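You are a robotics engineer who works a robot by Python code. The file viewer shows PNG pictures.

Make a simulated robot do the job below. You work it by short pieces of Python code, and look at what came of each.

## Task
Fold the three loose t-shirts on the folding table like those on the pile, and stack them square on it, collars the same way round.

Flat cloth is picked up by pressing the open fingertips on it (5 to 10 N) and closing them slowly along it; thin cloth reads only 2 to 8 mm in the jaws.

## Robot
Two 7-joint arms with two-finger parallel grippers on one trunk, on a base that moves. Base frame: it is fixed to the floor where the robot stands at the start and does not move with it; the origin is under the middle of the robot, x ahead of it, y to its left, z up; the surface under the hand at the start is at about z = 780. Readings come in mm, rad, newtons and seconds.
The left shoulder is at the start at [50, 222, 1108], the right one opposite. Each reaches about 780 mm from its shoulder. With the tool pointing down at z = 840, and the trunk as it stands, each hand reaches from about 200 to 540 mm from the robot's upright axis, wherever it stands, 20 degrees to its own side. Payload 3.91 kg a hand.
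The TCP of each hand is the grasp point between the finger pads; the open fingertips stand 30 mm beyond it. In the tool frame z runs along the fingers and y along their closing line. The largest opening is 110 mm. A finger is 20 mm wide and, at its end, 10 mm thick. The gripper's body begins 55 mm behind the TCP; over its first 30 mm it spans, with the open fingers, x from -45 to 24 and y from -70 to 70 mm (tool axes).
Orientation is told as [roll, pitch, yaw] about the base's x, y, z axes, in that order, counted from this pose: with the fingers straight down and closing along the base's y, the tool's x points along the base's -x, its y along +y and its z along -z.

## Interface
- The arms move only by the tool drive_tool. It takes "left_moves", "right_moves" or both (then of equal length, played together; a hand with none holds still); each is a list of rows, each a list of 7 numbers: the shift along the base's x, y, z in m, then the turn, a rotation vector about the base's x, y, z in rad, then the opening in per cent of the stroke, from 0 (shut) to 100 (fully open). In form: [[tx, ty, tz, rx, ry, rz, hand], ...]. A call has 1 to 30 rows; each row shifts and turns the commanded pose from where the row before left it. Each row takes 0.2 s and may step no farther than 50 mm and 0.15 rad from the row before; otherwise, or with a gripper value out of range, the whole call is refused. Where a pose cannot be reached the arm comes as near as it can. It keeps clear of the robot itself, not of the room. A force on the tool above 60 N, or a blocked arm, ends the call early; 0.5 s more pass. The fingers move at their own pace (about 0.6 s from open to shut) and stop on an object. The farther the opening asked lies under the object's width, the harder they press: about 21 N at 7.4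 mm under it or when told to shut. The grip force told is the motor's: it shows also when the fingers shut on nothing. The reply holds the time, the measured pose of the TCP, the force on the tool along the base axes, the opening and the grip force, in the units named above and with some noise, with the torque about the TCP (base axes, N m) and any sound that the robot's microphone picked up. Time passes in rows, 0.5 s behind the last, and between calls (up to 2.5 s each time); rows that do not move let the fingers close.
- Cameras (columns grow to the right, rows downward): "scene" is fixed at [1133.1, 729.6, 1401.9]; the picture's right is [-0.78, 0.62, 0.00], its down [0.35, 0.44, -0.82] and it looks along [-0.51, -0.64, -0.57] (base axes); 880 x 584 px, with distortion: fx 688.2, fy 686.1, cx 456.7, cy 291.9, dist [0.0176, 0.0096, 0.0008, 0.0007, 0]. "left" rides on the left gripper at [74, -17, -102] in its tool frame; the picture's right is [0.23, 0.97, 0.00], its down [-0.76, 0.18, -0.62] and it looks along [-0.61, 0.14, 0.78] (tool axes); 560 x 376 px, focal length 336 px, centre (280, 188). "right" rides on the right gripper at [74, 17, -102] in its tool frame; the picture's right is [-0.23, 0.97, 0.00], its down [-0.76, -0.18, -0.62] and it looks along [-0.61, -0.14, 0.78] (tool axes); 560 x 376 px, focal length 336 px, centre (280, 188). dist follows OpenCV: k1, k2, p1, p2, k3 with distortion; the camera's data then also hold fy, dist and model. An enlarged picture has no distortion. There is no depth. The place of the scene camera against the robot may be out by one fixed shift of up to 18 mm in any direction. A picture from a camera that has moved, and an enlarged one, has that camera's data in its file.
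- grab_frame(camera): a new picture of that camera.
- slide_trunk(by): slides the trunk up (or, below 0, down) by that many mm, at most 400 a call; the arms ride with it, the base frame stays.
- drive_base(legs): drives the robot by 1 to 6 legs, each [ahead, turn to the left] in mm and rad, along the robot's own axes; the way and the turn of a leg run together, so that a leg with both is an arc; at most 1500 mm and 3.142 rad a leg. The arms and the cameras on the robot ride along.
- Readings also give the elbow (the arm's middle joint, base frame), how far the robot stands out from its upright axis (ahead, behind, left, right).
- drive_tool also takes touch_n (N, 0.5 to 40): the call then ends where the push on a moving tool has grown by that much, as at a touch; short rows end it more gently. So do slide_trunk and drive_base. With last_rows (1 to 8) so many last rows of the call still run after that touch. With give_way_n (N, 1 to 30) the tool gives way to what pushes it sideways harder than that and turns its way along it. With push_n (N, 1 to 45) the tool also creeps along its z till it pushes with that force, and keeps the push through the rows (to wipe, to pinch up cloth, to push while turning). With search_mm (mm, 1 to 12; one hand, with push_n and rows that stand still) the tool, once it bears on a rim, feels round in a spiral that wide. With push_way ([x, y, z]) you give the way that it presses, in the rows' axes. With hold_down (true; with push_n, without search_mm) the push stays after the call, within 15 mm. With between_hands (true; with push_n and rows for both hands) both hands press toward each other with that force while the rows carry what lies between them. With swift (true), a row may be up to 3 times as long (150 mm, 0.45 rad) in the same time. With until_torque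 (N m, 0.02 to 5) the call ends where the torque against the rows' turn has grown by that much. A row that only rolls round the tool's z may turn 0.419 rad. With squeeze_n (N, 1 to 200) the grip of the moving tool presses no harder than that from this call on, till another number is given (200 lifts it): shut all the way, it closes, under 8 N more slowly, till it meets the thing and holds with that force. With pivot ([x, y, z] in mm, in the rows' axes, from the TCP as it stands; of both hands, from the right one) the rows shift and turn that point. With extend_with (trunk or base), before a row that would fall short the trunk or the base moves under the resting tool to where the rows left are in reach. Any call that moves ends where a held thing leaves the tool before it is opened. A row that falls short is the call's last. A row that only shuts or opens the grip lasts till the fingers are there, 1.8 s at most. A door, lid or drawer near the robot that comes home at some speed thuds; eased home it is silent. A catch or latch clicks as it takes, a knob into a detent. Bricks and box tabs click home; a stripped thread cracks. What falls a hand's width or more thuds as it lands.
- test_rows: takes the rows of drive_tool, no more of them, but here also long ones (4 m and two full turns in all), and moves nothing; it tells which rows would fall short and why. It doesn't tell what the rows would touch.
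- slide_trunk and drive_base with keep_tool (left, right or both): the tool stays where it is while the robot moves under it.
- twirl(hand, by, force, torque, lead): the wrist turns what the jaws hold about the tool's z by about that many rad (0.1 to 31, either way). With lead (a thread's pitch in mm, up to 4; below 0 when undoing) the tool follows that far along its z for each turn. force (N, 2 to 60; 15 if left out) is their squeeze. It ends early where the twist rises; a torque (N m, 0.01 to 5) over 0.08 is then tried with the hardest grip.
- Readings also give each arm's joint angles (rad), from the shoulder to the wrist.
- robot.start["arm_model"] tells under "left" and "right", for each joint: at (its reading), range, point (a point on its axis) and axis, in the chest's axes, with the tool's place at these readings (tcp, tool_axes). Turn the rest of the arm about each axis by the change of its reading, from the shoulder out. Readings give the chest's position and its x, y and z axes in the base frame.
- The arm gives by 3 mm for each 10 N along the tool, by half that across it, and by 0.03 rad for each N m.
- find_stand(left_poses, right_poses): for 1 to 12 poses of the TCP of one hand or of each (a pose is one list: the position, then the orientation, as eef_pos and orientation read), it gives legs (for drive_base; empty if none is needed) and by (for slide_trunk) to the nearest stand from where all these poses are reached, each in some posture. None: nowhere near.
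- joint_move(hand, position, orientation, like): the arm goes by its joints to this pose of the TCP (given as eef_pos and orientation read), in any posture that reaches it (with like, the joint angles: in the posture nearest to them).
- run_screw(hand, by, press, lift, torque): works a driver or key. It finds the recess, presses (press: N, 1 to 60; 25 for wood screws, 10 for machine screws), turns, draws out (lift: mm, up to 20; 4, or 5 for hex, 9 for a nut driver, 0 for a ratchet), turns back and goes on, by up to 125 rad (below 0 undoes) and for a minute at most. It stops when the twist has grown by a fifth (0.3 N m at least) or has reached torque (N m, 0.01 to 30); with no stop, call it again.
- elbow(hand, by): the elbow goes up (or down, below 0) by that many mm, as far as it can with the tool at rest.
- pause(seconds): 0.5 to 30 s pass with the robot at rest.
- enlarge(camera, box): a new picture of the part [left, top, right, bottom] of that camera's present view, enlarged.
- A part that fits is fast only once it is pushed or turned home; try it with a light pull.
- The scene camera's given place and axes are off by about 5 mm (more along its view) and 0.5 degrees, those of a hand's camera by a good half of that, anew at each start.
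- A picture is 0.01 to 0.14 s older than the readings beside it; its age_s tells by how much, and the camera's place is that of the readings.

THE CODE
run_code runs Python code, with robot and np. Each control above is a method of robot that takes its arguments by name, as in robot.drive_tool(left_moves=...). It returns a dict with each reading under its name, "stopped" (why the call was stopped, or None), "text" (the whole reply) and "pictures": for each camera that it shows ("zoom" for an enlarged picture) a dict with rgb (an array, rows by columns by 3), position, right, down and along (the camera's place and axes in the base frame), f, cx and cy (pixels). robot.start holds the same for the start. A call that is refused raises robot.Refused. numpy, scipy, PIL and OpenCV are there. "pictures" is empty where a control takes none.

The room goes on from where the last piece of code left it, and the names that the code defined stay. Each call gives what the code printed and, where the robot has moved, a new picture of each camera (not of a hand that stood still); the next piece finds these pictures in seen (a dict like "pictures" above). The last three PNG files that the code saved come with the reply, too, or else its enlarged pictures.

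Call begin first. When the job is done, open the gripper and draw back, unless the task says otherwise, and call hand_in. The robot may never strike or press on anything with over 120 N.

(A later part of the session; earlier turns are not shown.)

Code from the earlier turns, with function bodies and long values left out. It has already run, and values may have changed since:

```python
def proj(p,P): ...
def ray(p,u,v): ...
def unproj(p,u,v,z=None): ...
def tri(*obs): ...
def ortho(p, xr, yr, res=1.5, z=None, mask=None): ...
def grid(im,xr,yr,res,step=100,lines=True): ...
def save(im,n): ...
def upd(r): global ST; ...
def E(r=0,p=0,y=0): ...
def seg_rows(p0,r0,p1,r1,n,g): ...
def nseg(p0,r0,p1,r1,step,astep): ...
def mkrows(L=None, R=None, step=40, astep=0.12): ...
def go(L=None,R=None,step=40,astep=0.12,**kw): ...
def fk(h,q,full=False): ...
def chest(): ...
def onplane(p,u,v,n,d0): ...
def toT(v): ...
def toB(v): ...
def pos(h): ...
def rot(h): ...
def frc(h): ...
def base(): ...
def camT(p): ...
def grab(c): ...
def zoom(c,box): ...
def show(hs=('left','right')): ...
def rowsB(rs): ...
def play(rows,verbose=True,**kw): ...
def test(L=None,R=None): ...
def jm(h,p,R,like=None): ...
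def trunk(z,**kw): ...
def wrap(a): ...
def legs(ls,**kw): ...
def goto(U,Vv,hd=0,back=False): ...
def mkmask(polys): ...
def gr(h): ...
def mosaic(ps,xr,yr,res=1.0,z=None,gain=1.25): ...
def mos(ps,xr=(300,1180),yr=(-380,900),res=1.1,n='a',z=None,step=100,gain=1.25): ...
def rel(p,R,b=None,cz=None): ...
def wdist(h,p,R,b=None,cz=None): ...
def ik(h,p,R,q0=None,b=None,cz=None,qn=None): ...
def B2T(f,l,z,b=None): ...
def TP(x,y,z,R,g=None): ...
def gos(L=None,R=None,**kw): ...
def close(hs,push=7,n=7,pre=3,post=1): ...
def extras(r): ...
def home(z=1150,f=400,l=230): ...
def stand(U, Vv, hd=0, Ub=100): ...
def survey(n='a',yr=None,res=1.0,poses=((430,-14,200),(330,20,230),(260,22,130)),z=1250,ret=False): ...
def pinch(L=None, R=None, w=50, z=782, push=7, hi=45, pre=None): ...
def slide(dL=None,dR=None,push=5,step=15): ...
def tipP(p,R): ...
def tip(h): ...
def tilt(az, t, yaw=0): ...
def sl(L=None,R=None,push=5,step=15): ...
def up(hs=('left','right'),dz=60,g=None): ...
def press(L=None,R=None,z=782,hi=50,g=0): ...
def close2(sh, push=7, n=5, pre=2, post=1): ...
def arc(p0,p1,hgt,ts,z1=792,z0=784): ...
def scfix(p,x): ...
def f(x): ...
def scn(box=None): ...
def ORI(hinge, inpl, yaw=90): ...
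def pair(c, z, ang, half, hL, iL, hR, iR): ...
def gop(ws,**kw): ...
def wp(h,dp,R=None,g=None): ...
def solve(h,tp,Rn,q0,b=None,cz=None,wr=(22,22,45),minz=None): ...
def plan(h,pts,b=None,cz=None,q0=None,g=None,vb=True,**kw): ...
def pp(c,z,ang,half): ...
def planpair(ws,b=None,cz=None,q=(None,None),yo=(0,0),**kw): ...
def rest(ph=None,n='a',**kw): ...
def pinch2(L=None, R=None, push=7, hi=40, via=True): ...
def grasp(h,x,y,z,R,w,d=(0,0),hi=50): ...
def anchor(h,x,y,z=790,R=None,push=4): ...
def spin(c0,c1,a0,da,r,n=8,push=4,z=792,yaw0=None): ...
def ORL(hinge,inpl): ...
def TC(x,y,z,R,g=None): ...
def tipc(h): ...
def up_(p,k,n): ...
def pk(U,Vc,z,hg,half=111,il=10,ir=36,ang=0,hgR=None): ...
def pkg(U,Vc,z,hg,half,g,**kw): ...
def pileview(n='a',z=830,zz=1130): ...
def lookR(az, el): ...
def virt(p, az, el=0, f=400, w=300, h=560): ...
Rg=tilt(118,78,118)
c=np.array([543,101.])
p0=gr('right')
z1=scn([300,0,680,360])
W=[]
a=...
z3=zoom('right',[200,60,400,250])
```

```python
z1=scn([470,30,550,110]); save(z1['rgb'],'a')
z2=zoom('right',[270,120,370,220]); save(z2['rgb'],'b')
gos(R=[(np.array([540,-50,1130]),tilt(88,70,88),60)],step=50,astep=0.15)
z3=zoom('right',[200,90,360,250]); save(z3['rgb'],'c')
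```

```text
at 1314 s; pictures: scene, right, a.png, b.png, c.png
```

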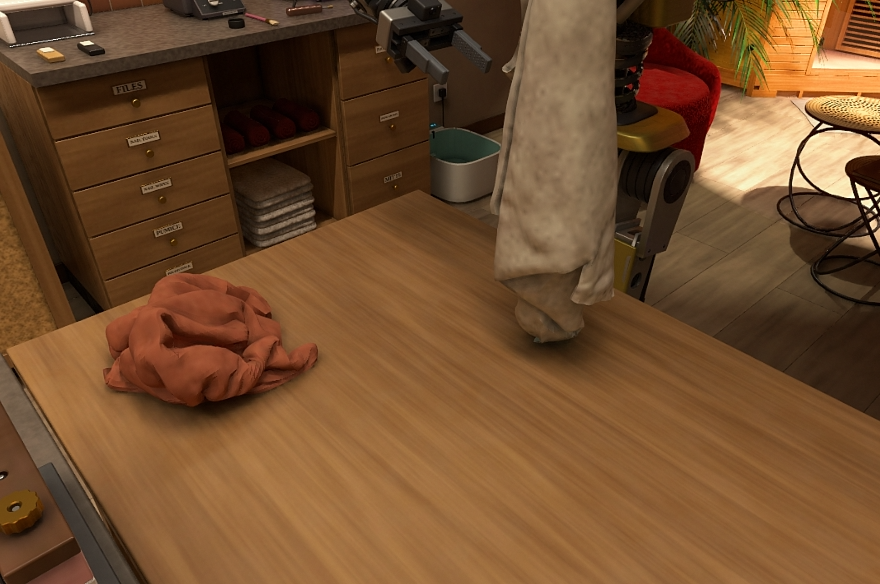

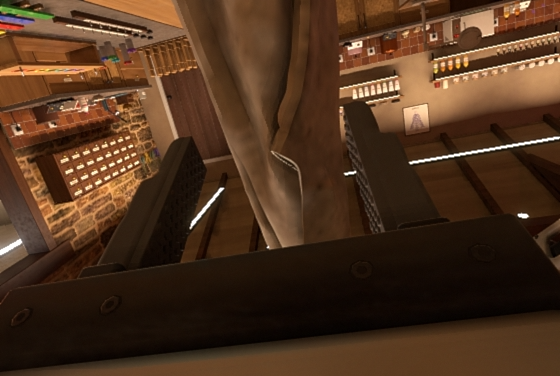

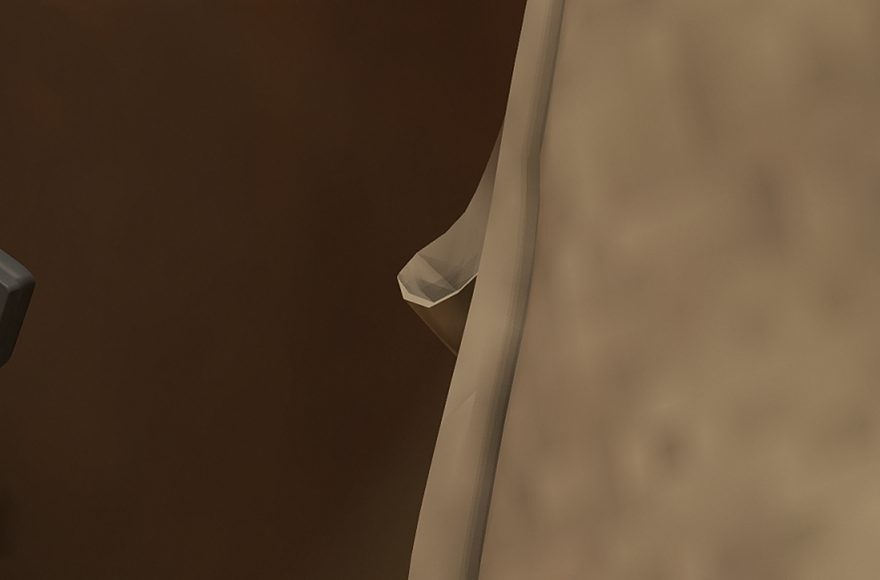

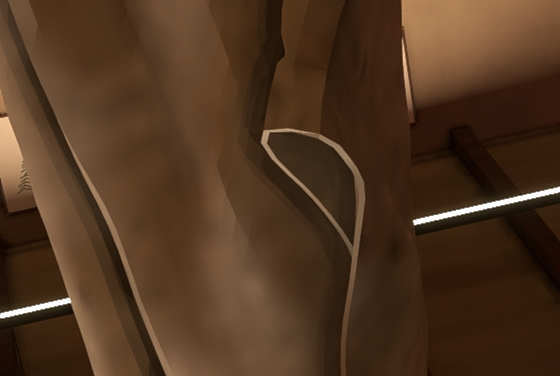

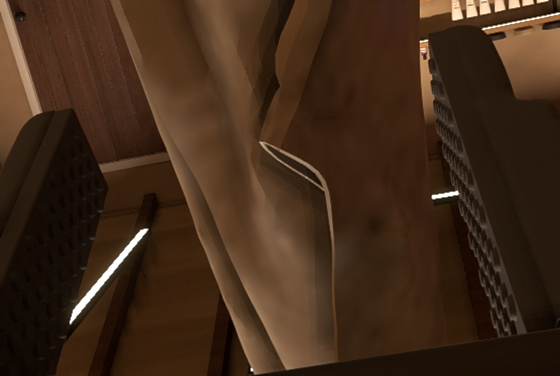

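```python
print(tri((z2,265,137),(z3,262,143),(z1,430,305)))
print(tri((z2,300,132),(z3,280,151),(z1,400,280)))
print(tri((z2,355,175),(z3,320,176),(z1,465,215)))
print(tri((z2,282,55),(z3,277,85)))
```

```text
(array([ 563.6,   67.5, 1147.9]), [0.7, 1.1, 1.7])
(array([ 557.4,   55.2, 1147.6]), [2.4, 0.4, 2.1])
(array([ 547.2,   59.6, 1158.8]), [0.7, 0.3, 0.7])
(array([ 556.1,   70.8, 1130.8]), [0.1, 0.1])
at 1314 s; pictures: none, as the robot has not moved
```

```python
Rg=tilt(110,78,110); a=np.array([np.cos(np.radians(110)),np.sin(np.radians(110))])
c=np.array([547,82.])
gos(R=[TC(*(c-60*a),1146,Rg,42)],step=40,astep=0.12)
gos(R=[TC(*c,1146,Rg,42)],step=18)
p0=gr('right'); save(p0['rgb'],'a')
go(R=[TC(*c,1146,Rg,0)]); play({'right':[[0,0,0,0,0,0,0]]*2})
gos(R=[TC(*(c-90*a),1190,Rg,0)],step=18); show()
```

```text
left pos [ 567.4  151.7 1512.1] ori [   4.6   24.6 -169.1] F [-0.7 -0.9 -0.5] w 6.4 gf 12.8 elb [ 330.  256. 1464.] q [ 2.59  0.52 -1.66  0.96  1.88 -2.02 -2.48]
right pos [ 589.6  -30.4 1195.3] ori [  0.8 -78.  109.4] F [ 1.2  0.  -0.4] w 3.9 gf 5.6 elb [ 456. -407. 1172.] q [ 1.3   0.36 -1.13  1.33  2.44 -1.14 -1.18]
t 1320.4 base [ 132.3 -100.6   -0.5] chestz 1238.6 stopped None 04:22
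at 1320 s; pictures: scene, right, a.png
```

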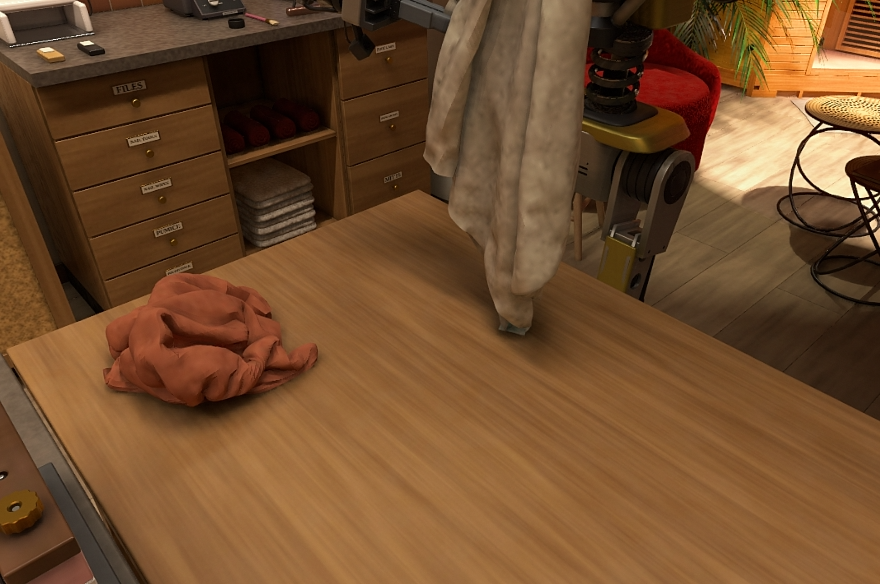

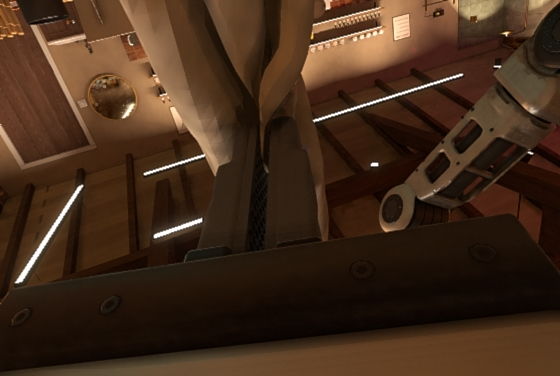

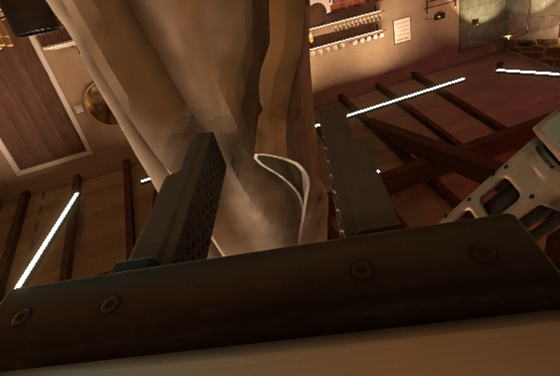

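```python
W=[];WL=[]
for k,t in enumerate((0.33,0.66,1.0)):
    a=np.radians(28+62*t); zl=1480-120*t; yl=150+60*t
    W.append(TC(575,yl-310*np.sin(a),zl-310*np.cos(a),tilt(110-40*t,78-18*t,110-40*t),0)); WL.append(TP(580,yl,zl,tilt(0,25,-170+80*t),0))
gos(L=WL,R=W,step=25); robot.pause(seconds=1.5); show()
z1=scn([300,0,680,360]); save(z1['rgb'],'a')
```

```text
left pos [ 567.1  208.  1389.3] ori [ 24.9   0.1 -90. ] F [-0.4 -0.5  0.2] w 6.4 gf 12.4 elb [ 294.  352. 1398.] q [ 2.57  0.92 -1.84  1.53  1.9  -1.78 -0.97]
right pos [ 563.5 -125.1 1376.3] ori [ -1.3 -59.8  71. ] F [ 0.4 -0.3 -0.6] w 3.9 gf 5.4 elb [ 392. -503. 1342.] q [ 1.98  0.74 -1.3   1.77  2.06 -0.98 -0.06]
t 1325.0 base [ 132.3 -100.6   -0.5] chestz 1239.9 stopped None 04:24
at 1327 s; pictures: scene, right, left, a.png
```

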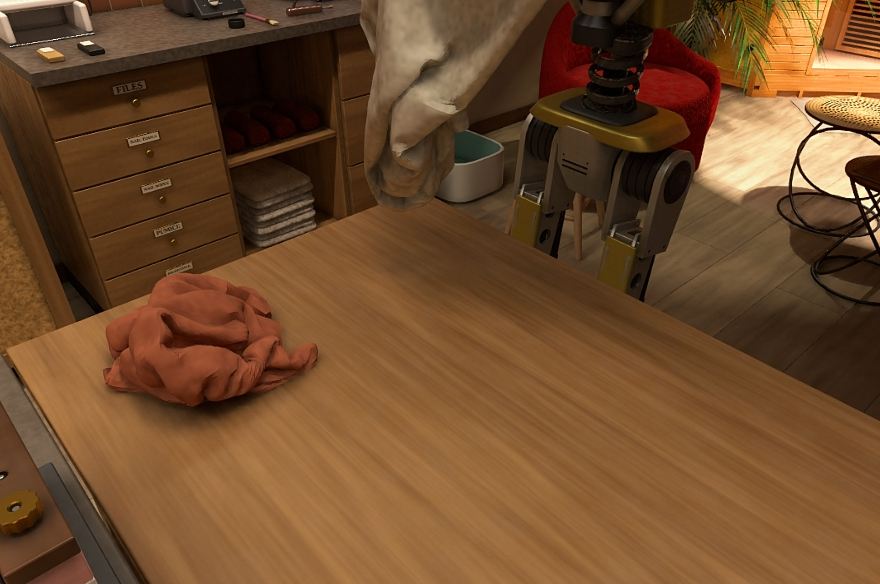

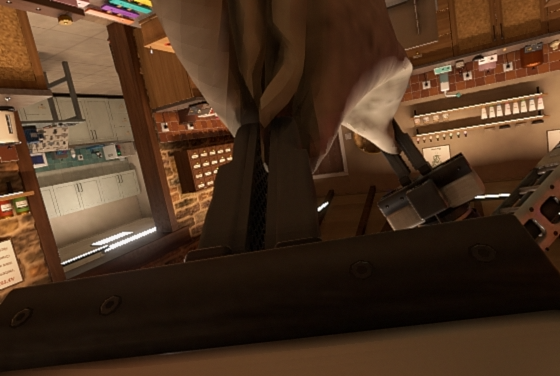

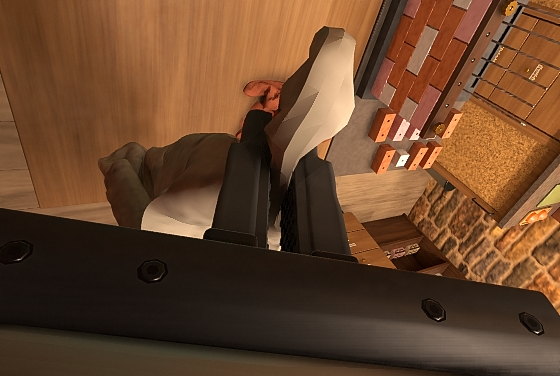

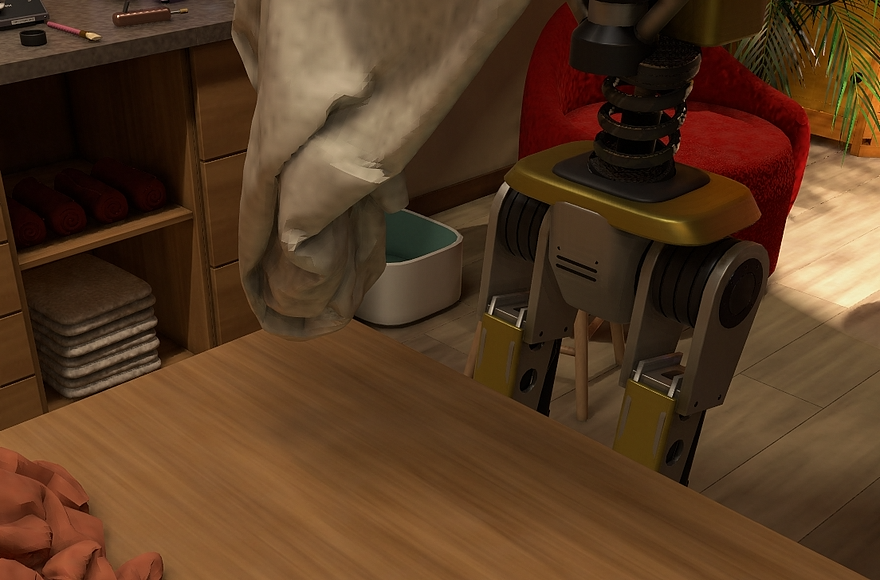

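```python
gos(L=[TP(580,215,1400,tilt(0,25,-30),0)],R=[TC(575,-110,1400,tilt(50,50,50),0)],step=25); show()
def shake(dz=70,n=2,dx=0,hs=('left','right')):
    r=[]
    for i in range(n): r+=[[dx/1000,0,dz/1000,0,0,0,0],[-dx/1000,0,-dz/1000,0,0,0,0]]
    r+=[[0,0,0,0,0,0,0]]*3
    return play({h:r for h in hs},swift=True)
shake(80,3); show()
z1=scn([300,0,680,360]); save(z1['rgb'],'a')
```

```text
left pos [ 565.1  214.9 1433.8] ori [ 12.9 -21.8 -32.4] F [ 0.4 -0.9 -0.5] w 6.4 gf 12.9 elb [ 290.  334. 1429.] q [ 2.66  0.83 -1.91  1.35  1.96 -1.82 -0.02]
right pos [ 562.7 -125.5 1418.6] ori [  0.4 -50.2  49.7] F [-0.5  0.5 -0.6] w 3.9 gf 5.8 elb [ 373. -475. 1404.] q [ 2.27  0.62 -1.43  1.67  1.95 -1.18  0.36]
t 1330.2 base [ 132.3 -100.6   -0.5] chestz 1240.3 stopped None 04:25
left pos [ 566.   217.1 1432.9] ori [ 13.  -21.7 -32.5] F [ 0.3 -0.6  0.4] w 6.4 gf 12.8 elb [ 290.  336. 1426.] q [ 2.66  0.83 -1.9   1.35  1.95 -1.82 -0.02]
right pos [ 561.3 -126.5 1419.1] ori [  0.4 -50.3  49.7] F [ 0.1  0.6 -1.3] w 3.9 gf 5.2 elb [ 372. -479. 1405.] q [ 2.27  0.62 -1.42  1.68  1.95 -1.18  0.37]
t 1332.8 base [ 132.3 -100.6   -0.5] chestz 1240.3 stopped None 04:25
at 1333 s; pictures: scene, right, left, a.png
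```

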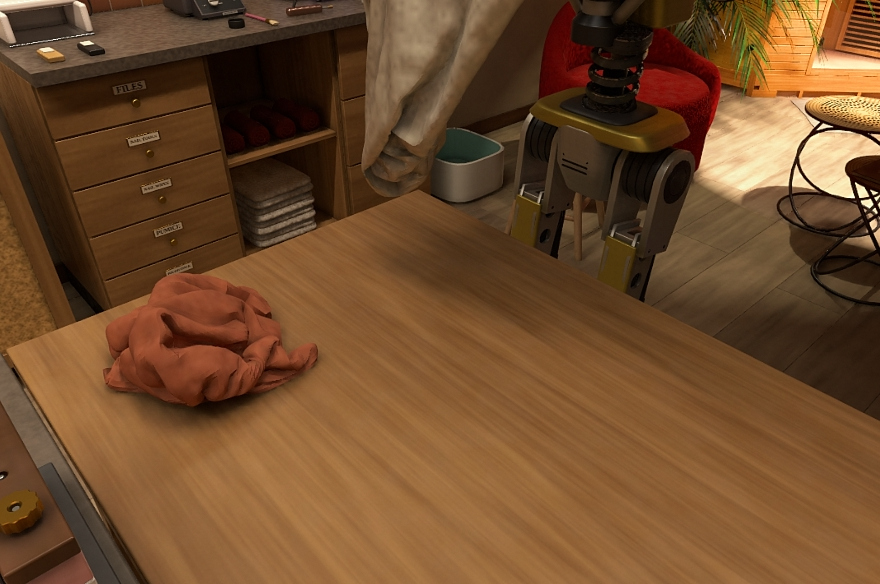

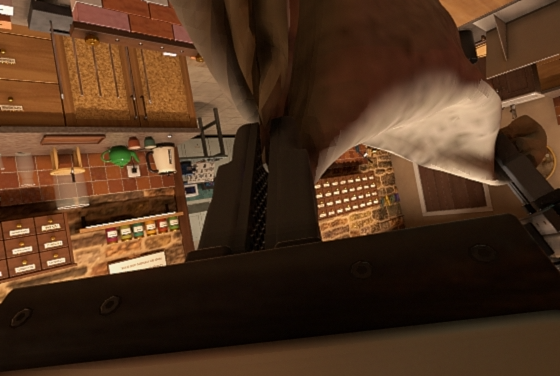

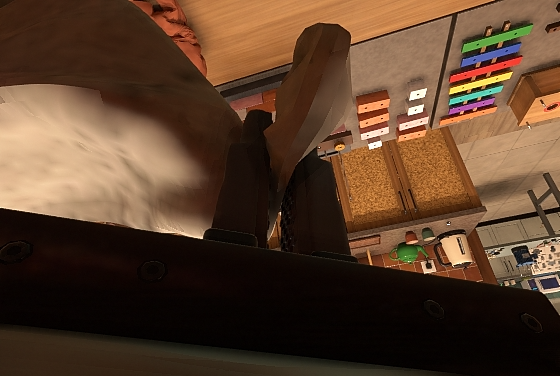

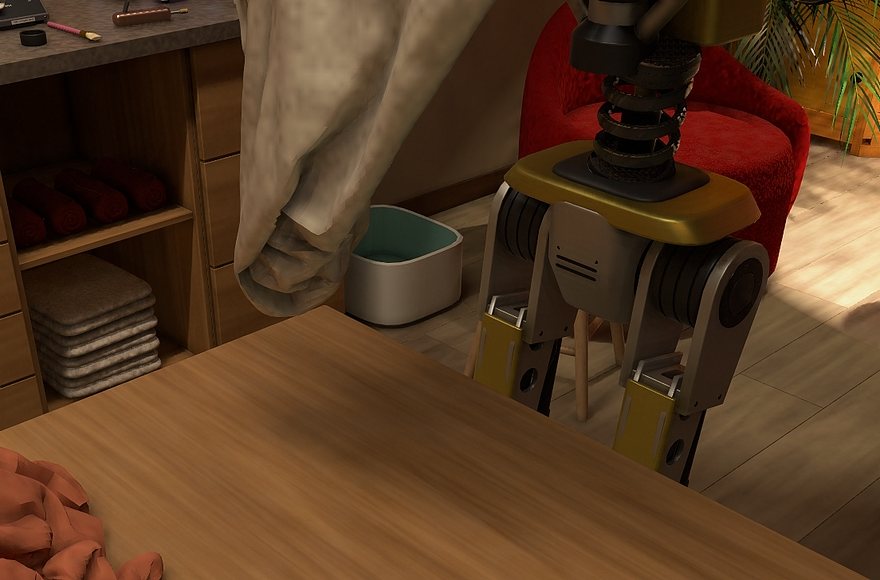

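```python
gos(L=[TP(580,130,1400,tilt(0,25,-30),0)],R=[TC(575,-30,1500,tilt(40,50,40),0)],step=30)
go(L=[(pos('left'),None,60)]); go(L=[(pos('left')+[-20,120,40],None,100)],step=25)
shake(70,2,hs=('right',)); robot.pause(seconds=1); show()
z1=scn([300,0,680,360]); save(z1['rgb'],'a')
```

```text
left pos [ 548.   249.8 1472.5] ori [ 13.3 -21.3 -32.5] F [-0.3  0.5  0. ] w 110.0 gf 0.0 elb [ 280.  328. 1437.] q [ 2.72  0.8  -1.91  1.18  1.94 -1.93 -0.16]
right pos [ 557.   -45.1 1521.3] ori [  0.1 -50.1  39.9] F [-0.8 -0.  -1.5] w 3.9 gf 6.0 elb [ 360. -359. 1474.] q [ 2.48  0.2  -1.44  1.14  1.96 -1.36  0.47]
t 1340.7 base [ 132.3 -100.6   -0.5] chestz 1239.8 stopped None 04:27
at 1342 s; pictures: scene, right, left, a.png
```

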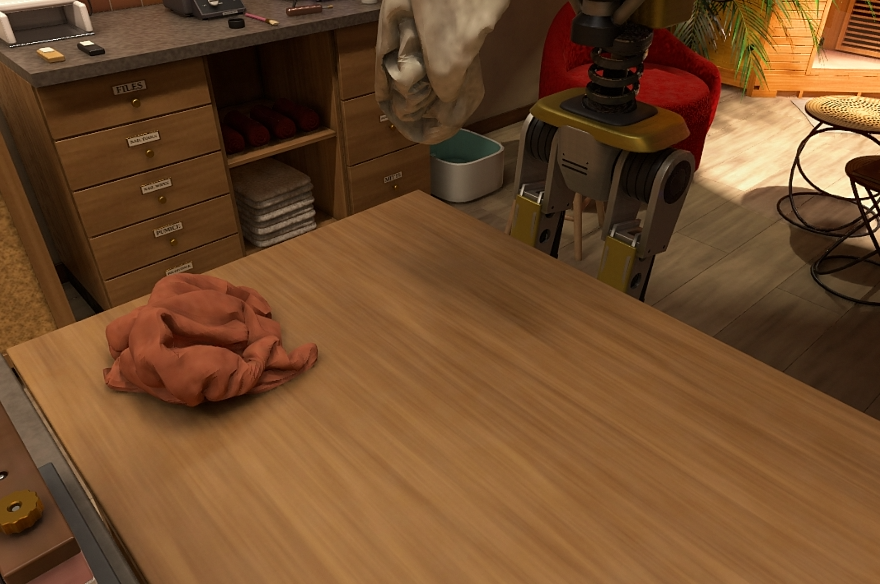

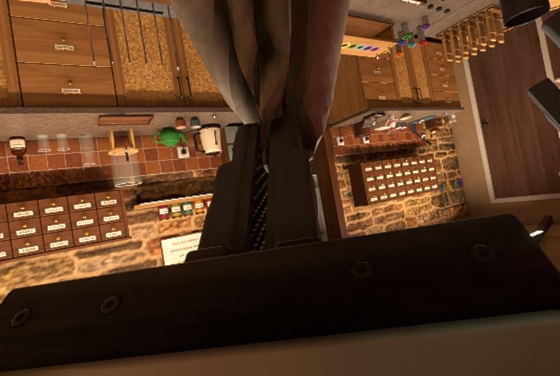

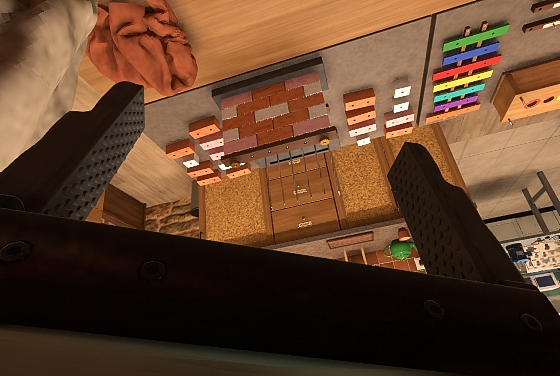

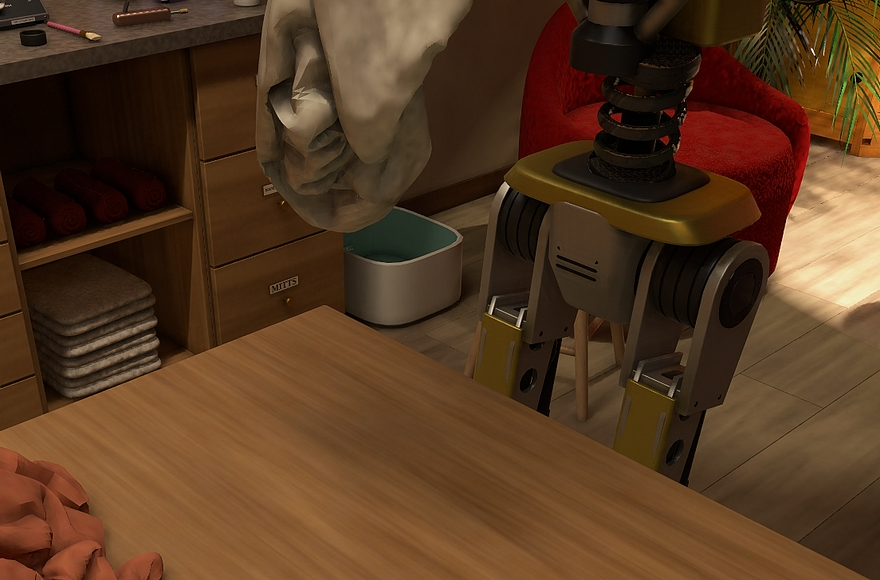

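```python
gos(L=[(np.array([500,330,1280]),tilt(-60,45,-60),100),(np.array([560,330,1180]),tilt(-90,66,-90),100)],step=50,astep=0.15)
out=[]
for yw in (40,100,-20):
    gos(R=[TC(575,-30,1500,tilt(40,50,40) if yw==40 else tilt(20,30,yw),0)],step=45,astep=0.12); robot.pause(seconds=1)
    out.append(virt(gr('left'),-90,8,f=650,w=330,h=650)['rgb'])
save(np.hstack(out),'a'); show()
```

```text
NOT MOVED right hand would fall short: row 1 (row 1: the arm would meet the robot's body; short by 2.0 mm and 0.122 rad; no clear posture reaches the last pose from here; it does with the tool turned by [0.14, -0.506, -0.035] rad about the base axes; with extend_with the robot looks for a place from which the rows are in reach)
Traceback (most recent call last):
  File "code140", line 4, in <module>
    gos(R=[TC(575,-30,1500,tilt(40,50,40) if yw==40 else tilt(20,30,yw),0)],step=45,astep=0.12); robot.pause(seconds=1)
    ~~~^^^^^^^^^^^^^^^^^^^^^^^^^^^^^^^^^^^^^^^^^^^^^^^^^^^^^^^^^^^^^^^^^^^^^^^^^^^^^^^^^^^^^^^^
  File "code26", line 8, in gos
    print('NOT MOVED',r['text']); raise RuntimeError('reach')
                                  ^^^^^^^^^^^^^^^^^^^^^^^^^^^
RuntimeError: reach
at 1347 s; pictures: scene, left
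```

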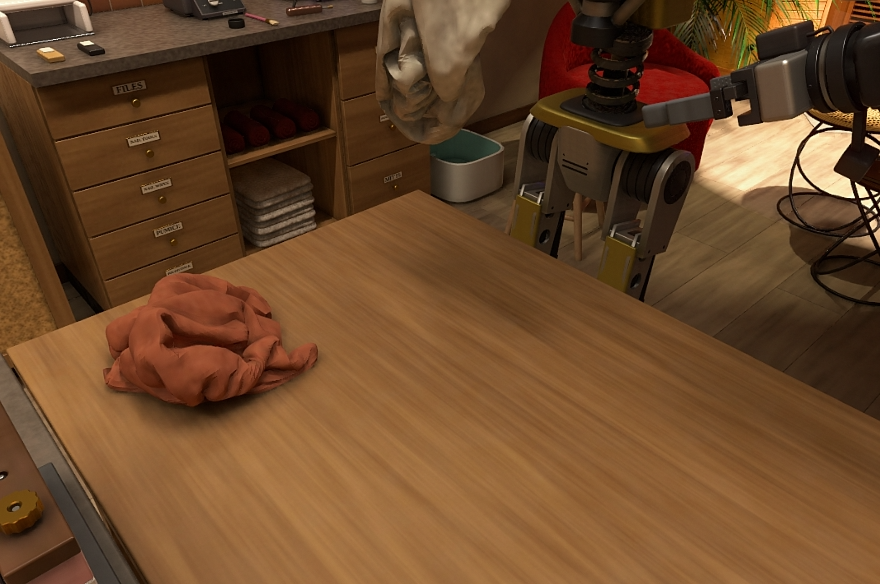

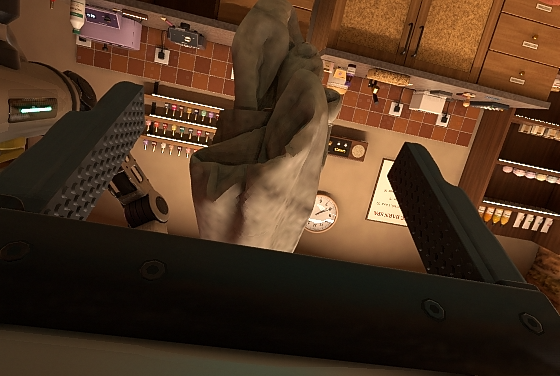

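```python
gos(L=[(np.array([480,400,1250]),tilt(-60,30,-60),100)],step=50,astep=0.15)
out=[]
for yw in (40,110,-30,-100):
    gos(R=[TC(590,-40,1275,tilt(20,15,yw),0)],step=45,astep=0.15); robot.pause(seconds=1)
    z1=scn([300,0,540,290]); im=z1['rgb']; out.append(np.clip(im[:,260:620]*1.3,0,255).astype(np.uint8))
save(np.hstack(out),'a'); show()
```

```text
left pos [ 480.3  399.3 1249.7] ori [ -0.4 -30.  -59.8] F [ 0.4 -0.2  0.1] w 110.0 gf 0.1 elb [ 202.  422. 1251.] q [ 2.31  1.57 -1.7   1.44  2.   -1.93 -0.95]
right pos [ 582.4  -43.7 1304.4] ori [ 13.3   7.4 -99.3] F [-0.4 -0.6 -1.6] w 3.9 gf 5.7 elb [ 374. -302. 1464.] q [ 2.46  0.   -1.99  1.22  2.35 -1.39  2.79]
t 1362.4 base [ 132.3 -100.6   -0.5] chestz 1240.7 stopped None 04:31
at 1364 s; pictures: scene, right, left, a.png
```

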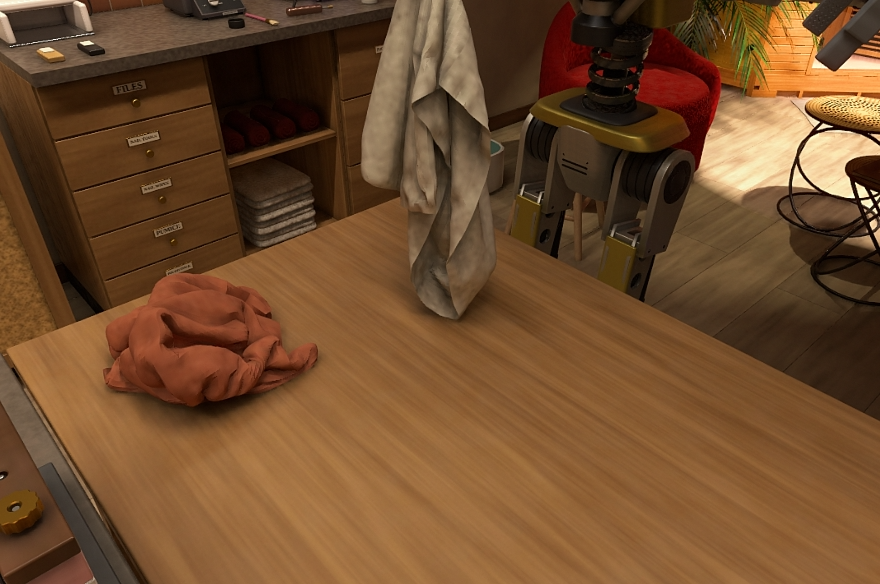

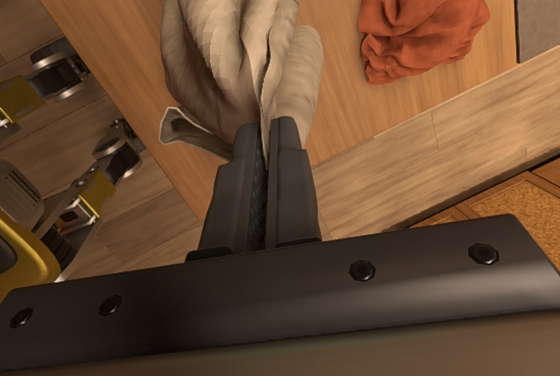

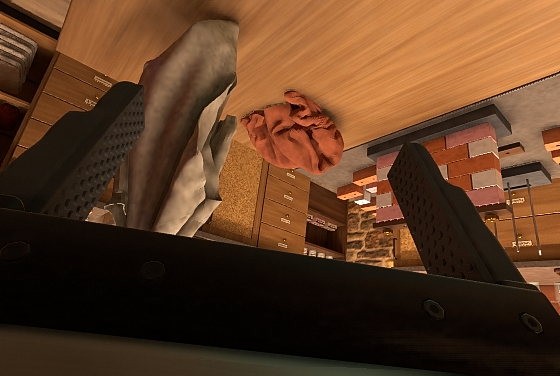

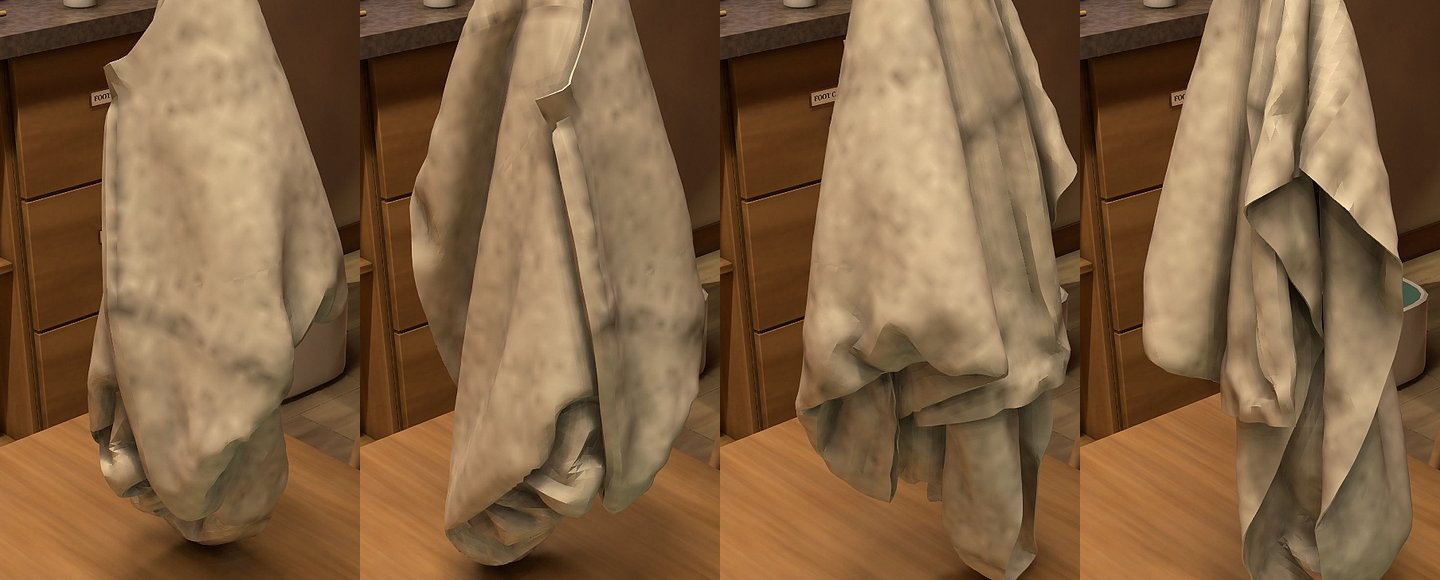

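```python
gos(R=[TC(590,-40,1300,tilt(20,15,-95),0)],L=[(np.array([600,200,1200]),tilt(-92,66,-92),100)],step=45,astep=0.15)
out=[virt(gr('left'),-92,5,f=650,w=400,h=560)['rgb']]
for yw in (-30,40):
    gos(R=[TC(590,-40,1300,tilt(20,15,yw),0)],step=45,astep=0.15); robot.pause(seconds=0.6)
    out.append(virt(gr('left'),-92,5,f=650,w=400,h=560)['rgb'])
save(np.hstack(out),'a')
```

```text
at 1374 s; pictures: scene, right, left, a.png
```

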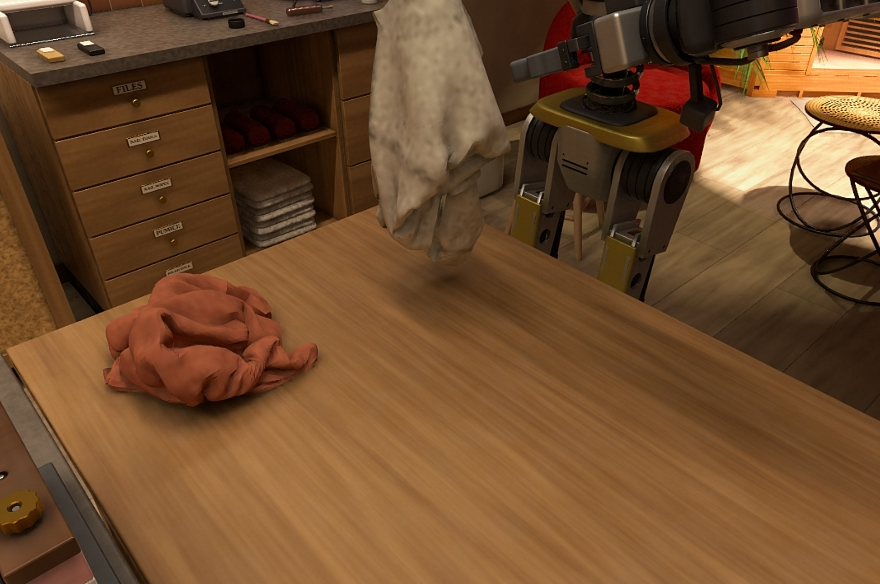

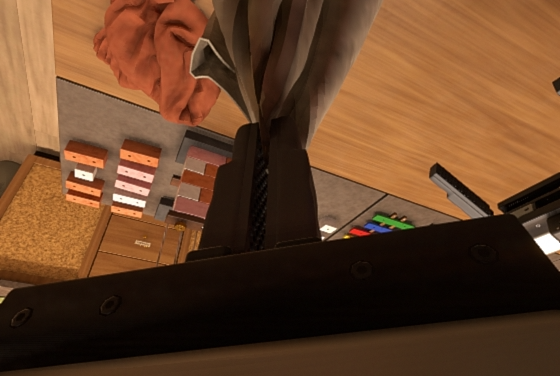

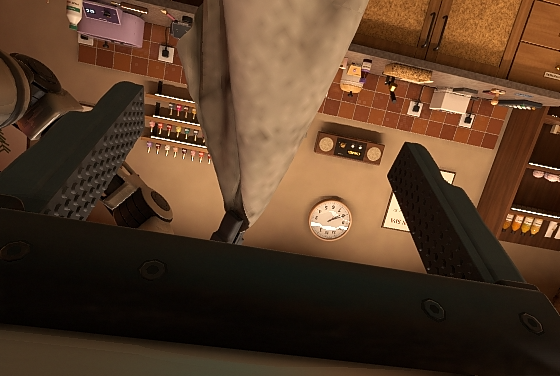

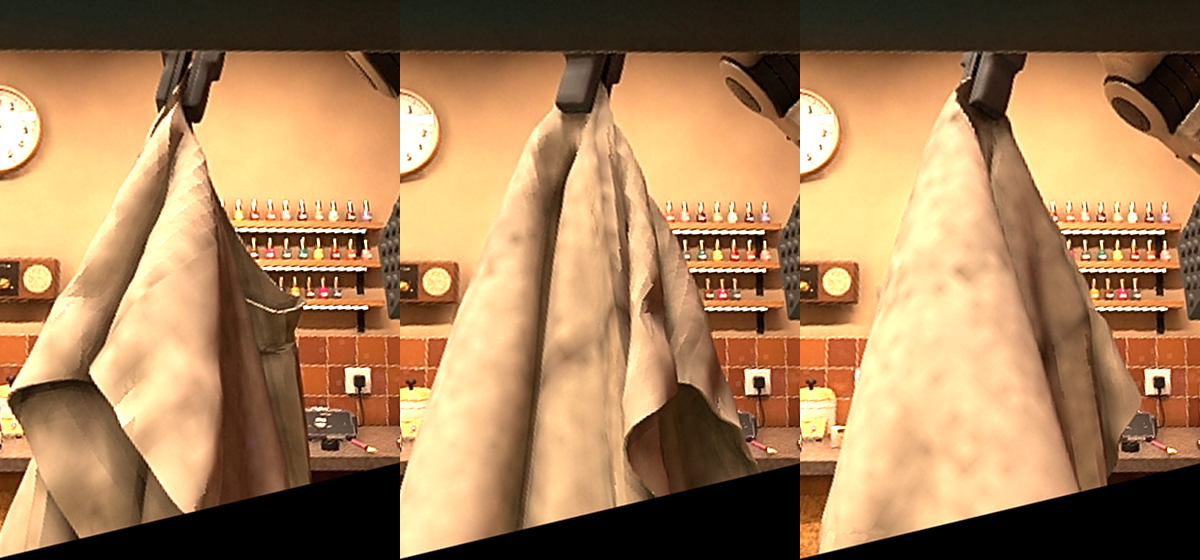

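```python
gos(R=[TC(590,-40,1300,tilt(20,15,100),0),TC(590,-40,1300,tilt(20,15,165),0)],L=[(np.array([590,200,1160]),tilt(-92,68,-92),60)]*2,step=45,astep=0.12); robot.pause(seconds=2)
z1=scn([360,0,520,110]); save(z1['rgb'],'a')
z2=zoom('left',[170,80,370,240]); save(z2['rgb'],'b'); show()
```

```text
left pos [ 590.8  199.4 1161.5] ori [ -0.6 -68.1 -91.7] F [-0.5  0.4  0.5] w 65.5 gf 0.1 elb [ 309.  397. 1244.] q [ 1.6   1.21 -1.64  1.35  2.78 -1.46 -1.56]
right pos [ 584.   -42.1 1327.9] ori [ -8.4  12.2 164. ] F [ 0.   0.1 -1.5] w 3.9 gf 5.1 elb [ 430. -301. 1405.] q [ 2.15  0.02 -1.45  1.12  1.86 -1.75 -1.71]
t 1378.9 base [ 132.3 -100.6   -0.5] chestz 1239.7 stopped None 04:35
at 1381 s; pictures: scene, right, left, a.png, b.png
```

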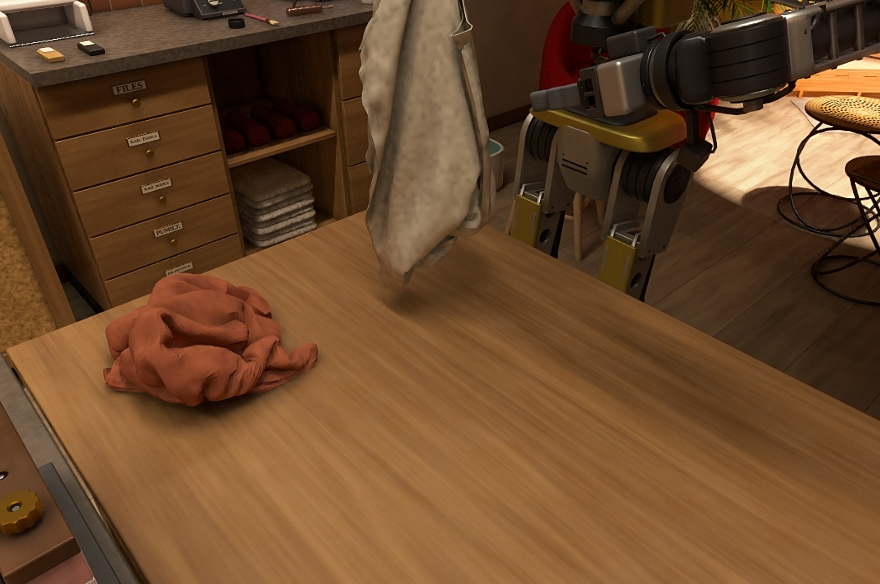

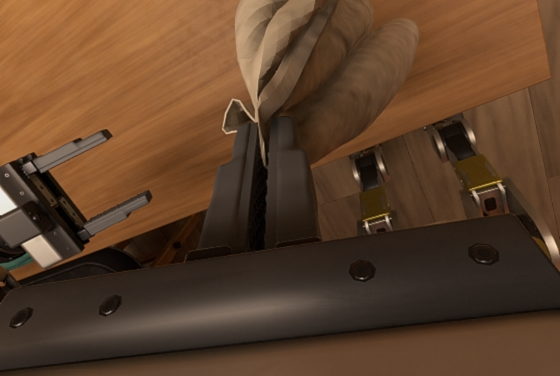

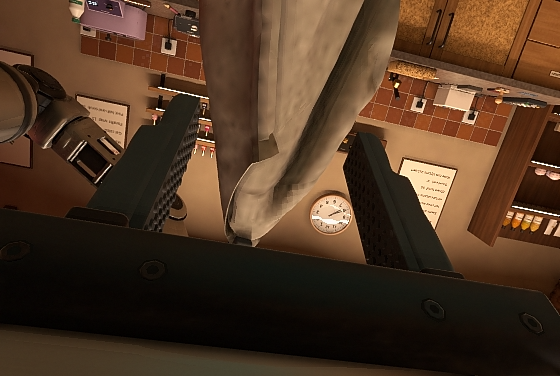

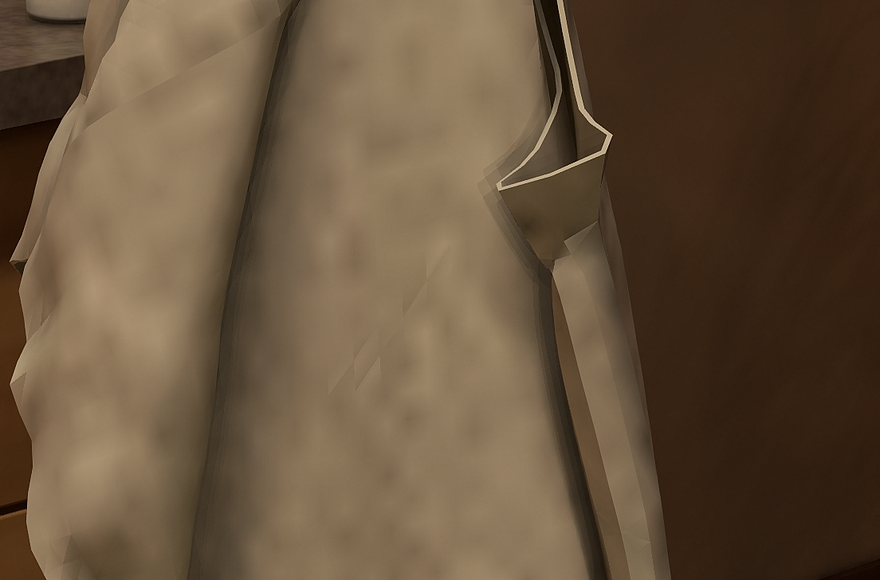

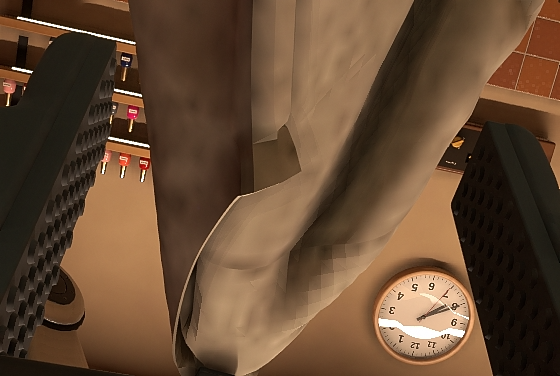

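```python
print(tri((z1,499,187),(z2,300,172)),tri((z1,610,137),(z2,240,196)),tri((z1,553,265),(z2,285,125)),tri((z1,598,222),(z2,253,143)))
import cv2
def sweep(ps,mk,ds,win=9):
    # mk(d) -> points array (H,W,3); returns best d by NCC against the first view
    best=None
    G=[cv2.GaussianBlur(p['rgb'].astype(np.float32).mean(2),(0,0),0.8) for p in ps]
    S=[]
    for d in ds:
        P=mk(d); I=[]
        for p,g in zip(ps,G):
            q=proj(p,P); im=cv2.remap(g,q[...,0].astype(np.float32),q[...,1].astype(np.float32),cv2.INTER_LINEAR)
            m=cv2.GaussianBlur(im,(0,0),win/2); a=im-m; s=np.sqrt(cv2.GaussianBlur(a*a,(0,0),win/2)+0.3); I.append(a/s)
        S.append(sum(cv2.GaussianBlur(I[0]*k,(0,0),win/2) for k in I[1:])/(len(I)-1))
    S=np.array(S); return np.array(ds)[S.argmax(0)],S.max(0)
pa=zoom('left',[170,30,390,250])
go(L=[(np.array([612,199,1161]),tilt(-96,68,-96),60)]); robot.pause(seconds=0.5); pb=zoom('left',[170,30,390,250])
u,v=np.meshgrid(np.arange(pa['rgb'].shape[1]),np.arange(pa['rgb'].shape[0]))
D=pa['along']+((u-pa['cx'])/pa['f'])[...,None]*pa['right']+((v-pa['cy'])/pa['f'])[...,None]*pa['down']
mk=lambda V: pa['position']+D*((V-pa['position'][1])/D[...,1])[...,None]
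dm,sc=sweep([pa,pb],mk,np.arange(-90,70,3.),13)
col=cv2.applyColorMap(np.clip((dm+90)/160*255,0,255).astype(np.uint8),cv2.COLORMAP_JET)[...,::-1].copy(); col[sc<0.4]=0
save(np.hstack([np.clip(pa['rgb']*1.5,0,255).astype(np.uint8),col]),'a')
for r in (110,140,170,200,230): print(r,[int(dm[r,c]) if sc[r,c]>0.4 else None for c in range(160,400,15)], mk(0.)[r,280].round(0))
```

```text
(array([ 603.8,    9.1, 1187.5]), [0.7, 0.7]) (array([ 582.3,   23.2, 1198.2]), [0.2, 0.2]) (array([ 593.5,   16.1, 1169.6]), [0.9, 0.9]) (array([ 582.8,   19.7, 1178.3]), [0.6, 0.6])
110 [None, None, -12, None, None, 3, 6, 6, 6, -21, -21, None, -39, -36, -33, -30] [ 594.    0. 1134.]
140 [None, None, -15, None, None, 3, 6, 0, -6, -18, -21, -36, -36, -30, -24, None] [ 598.    0. 1150.]
170 [None, None, -90, -9, -9, 3, 3, -9, -21, None, -36, -33, None, -33, -30, -42] [ 601.    0. 1166.]
200 [None, None, None, -15, -15, 0, 3, 3, 6, -39, -36, -27, -30, -21, -36, -33] [ 605.    0. 1182.]
230 [None, -21, None, None, -24, -33, -42, -30, -39, -39, -27, -30, -27, -33, None, -90] [ 609.    0. 1199.]
at 1383 s; pictures: scene, left, a.png
```

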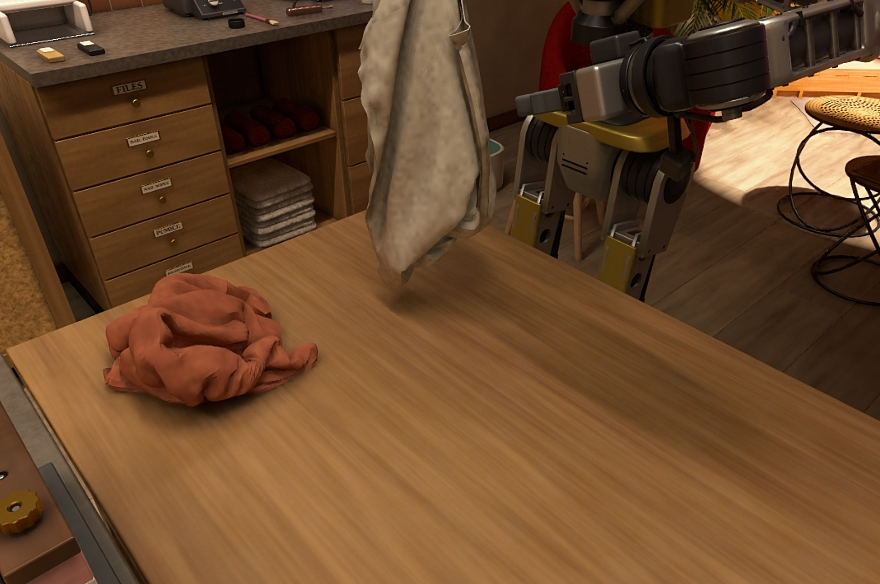

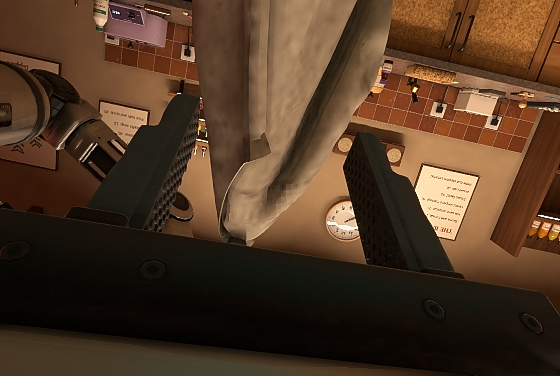

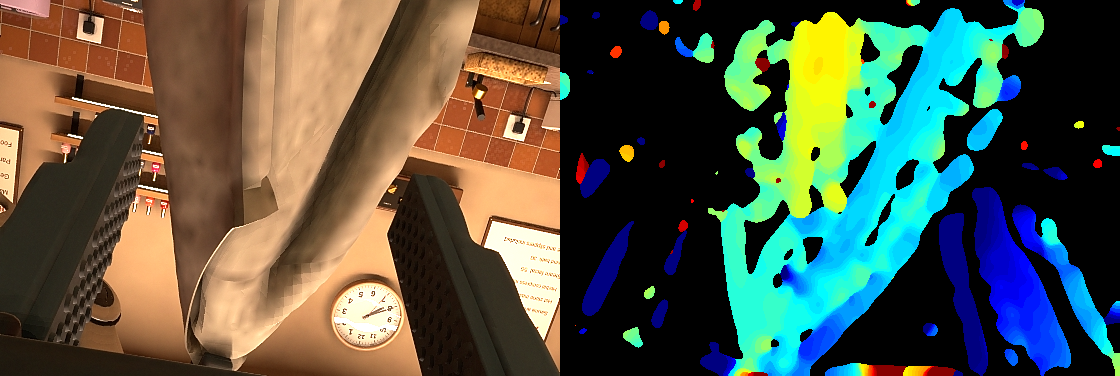

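```python
Rg=tilt(-92,80,-92)
gos(L=[TC(587,70,1130,Rg,34)],step=30); pa=zoom('left',[170,30,390,250])
gos(L=[TC(586,35,1130,Rg,34)],step=15); pb=zoom('left',[170,30,390,250]); z1=scn([400,0,560,110]); save(z1['rgb'],'b')
save(np.clip(np.hstack([pa['rgb'],pb['rgb']])*1.5,0,255).astype(np.uint8),'a')
```

```text
at 1386 s; pictures: scene, left, b.png, a.png
```

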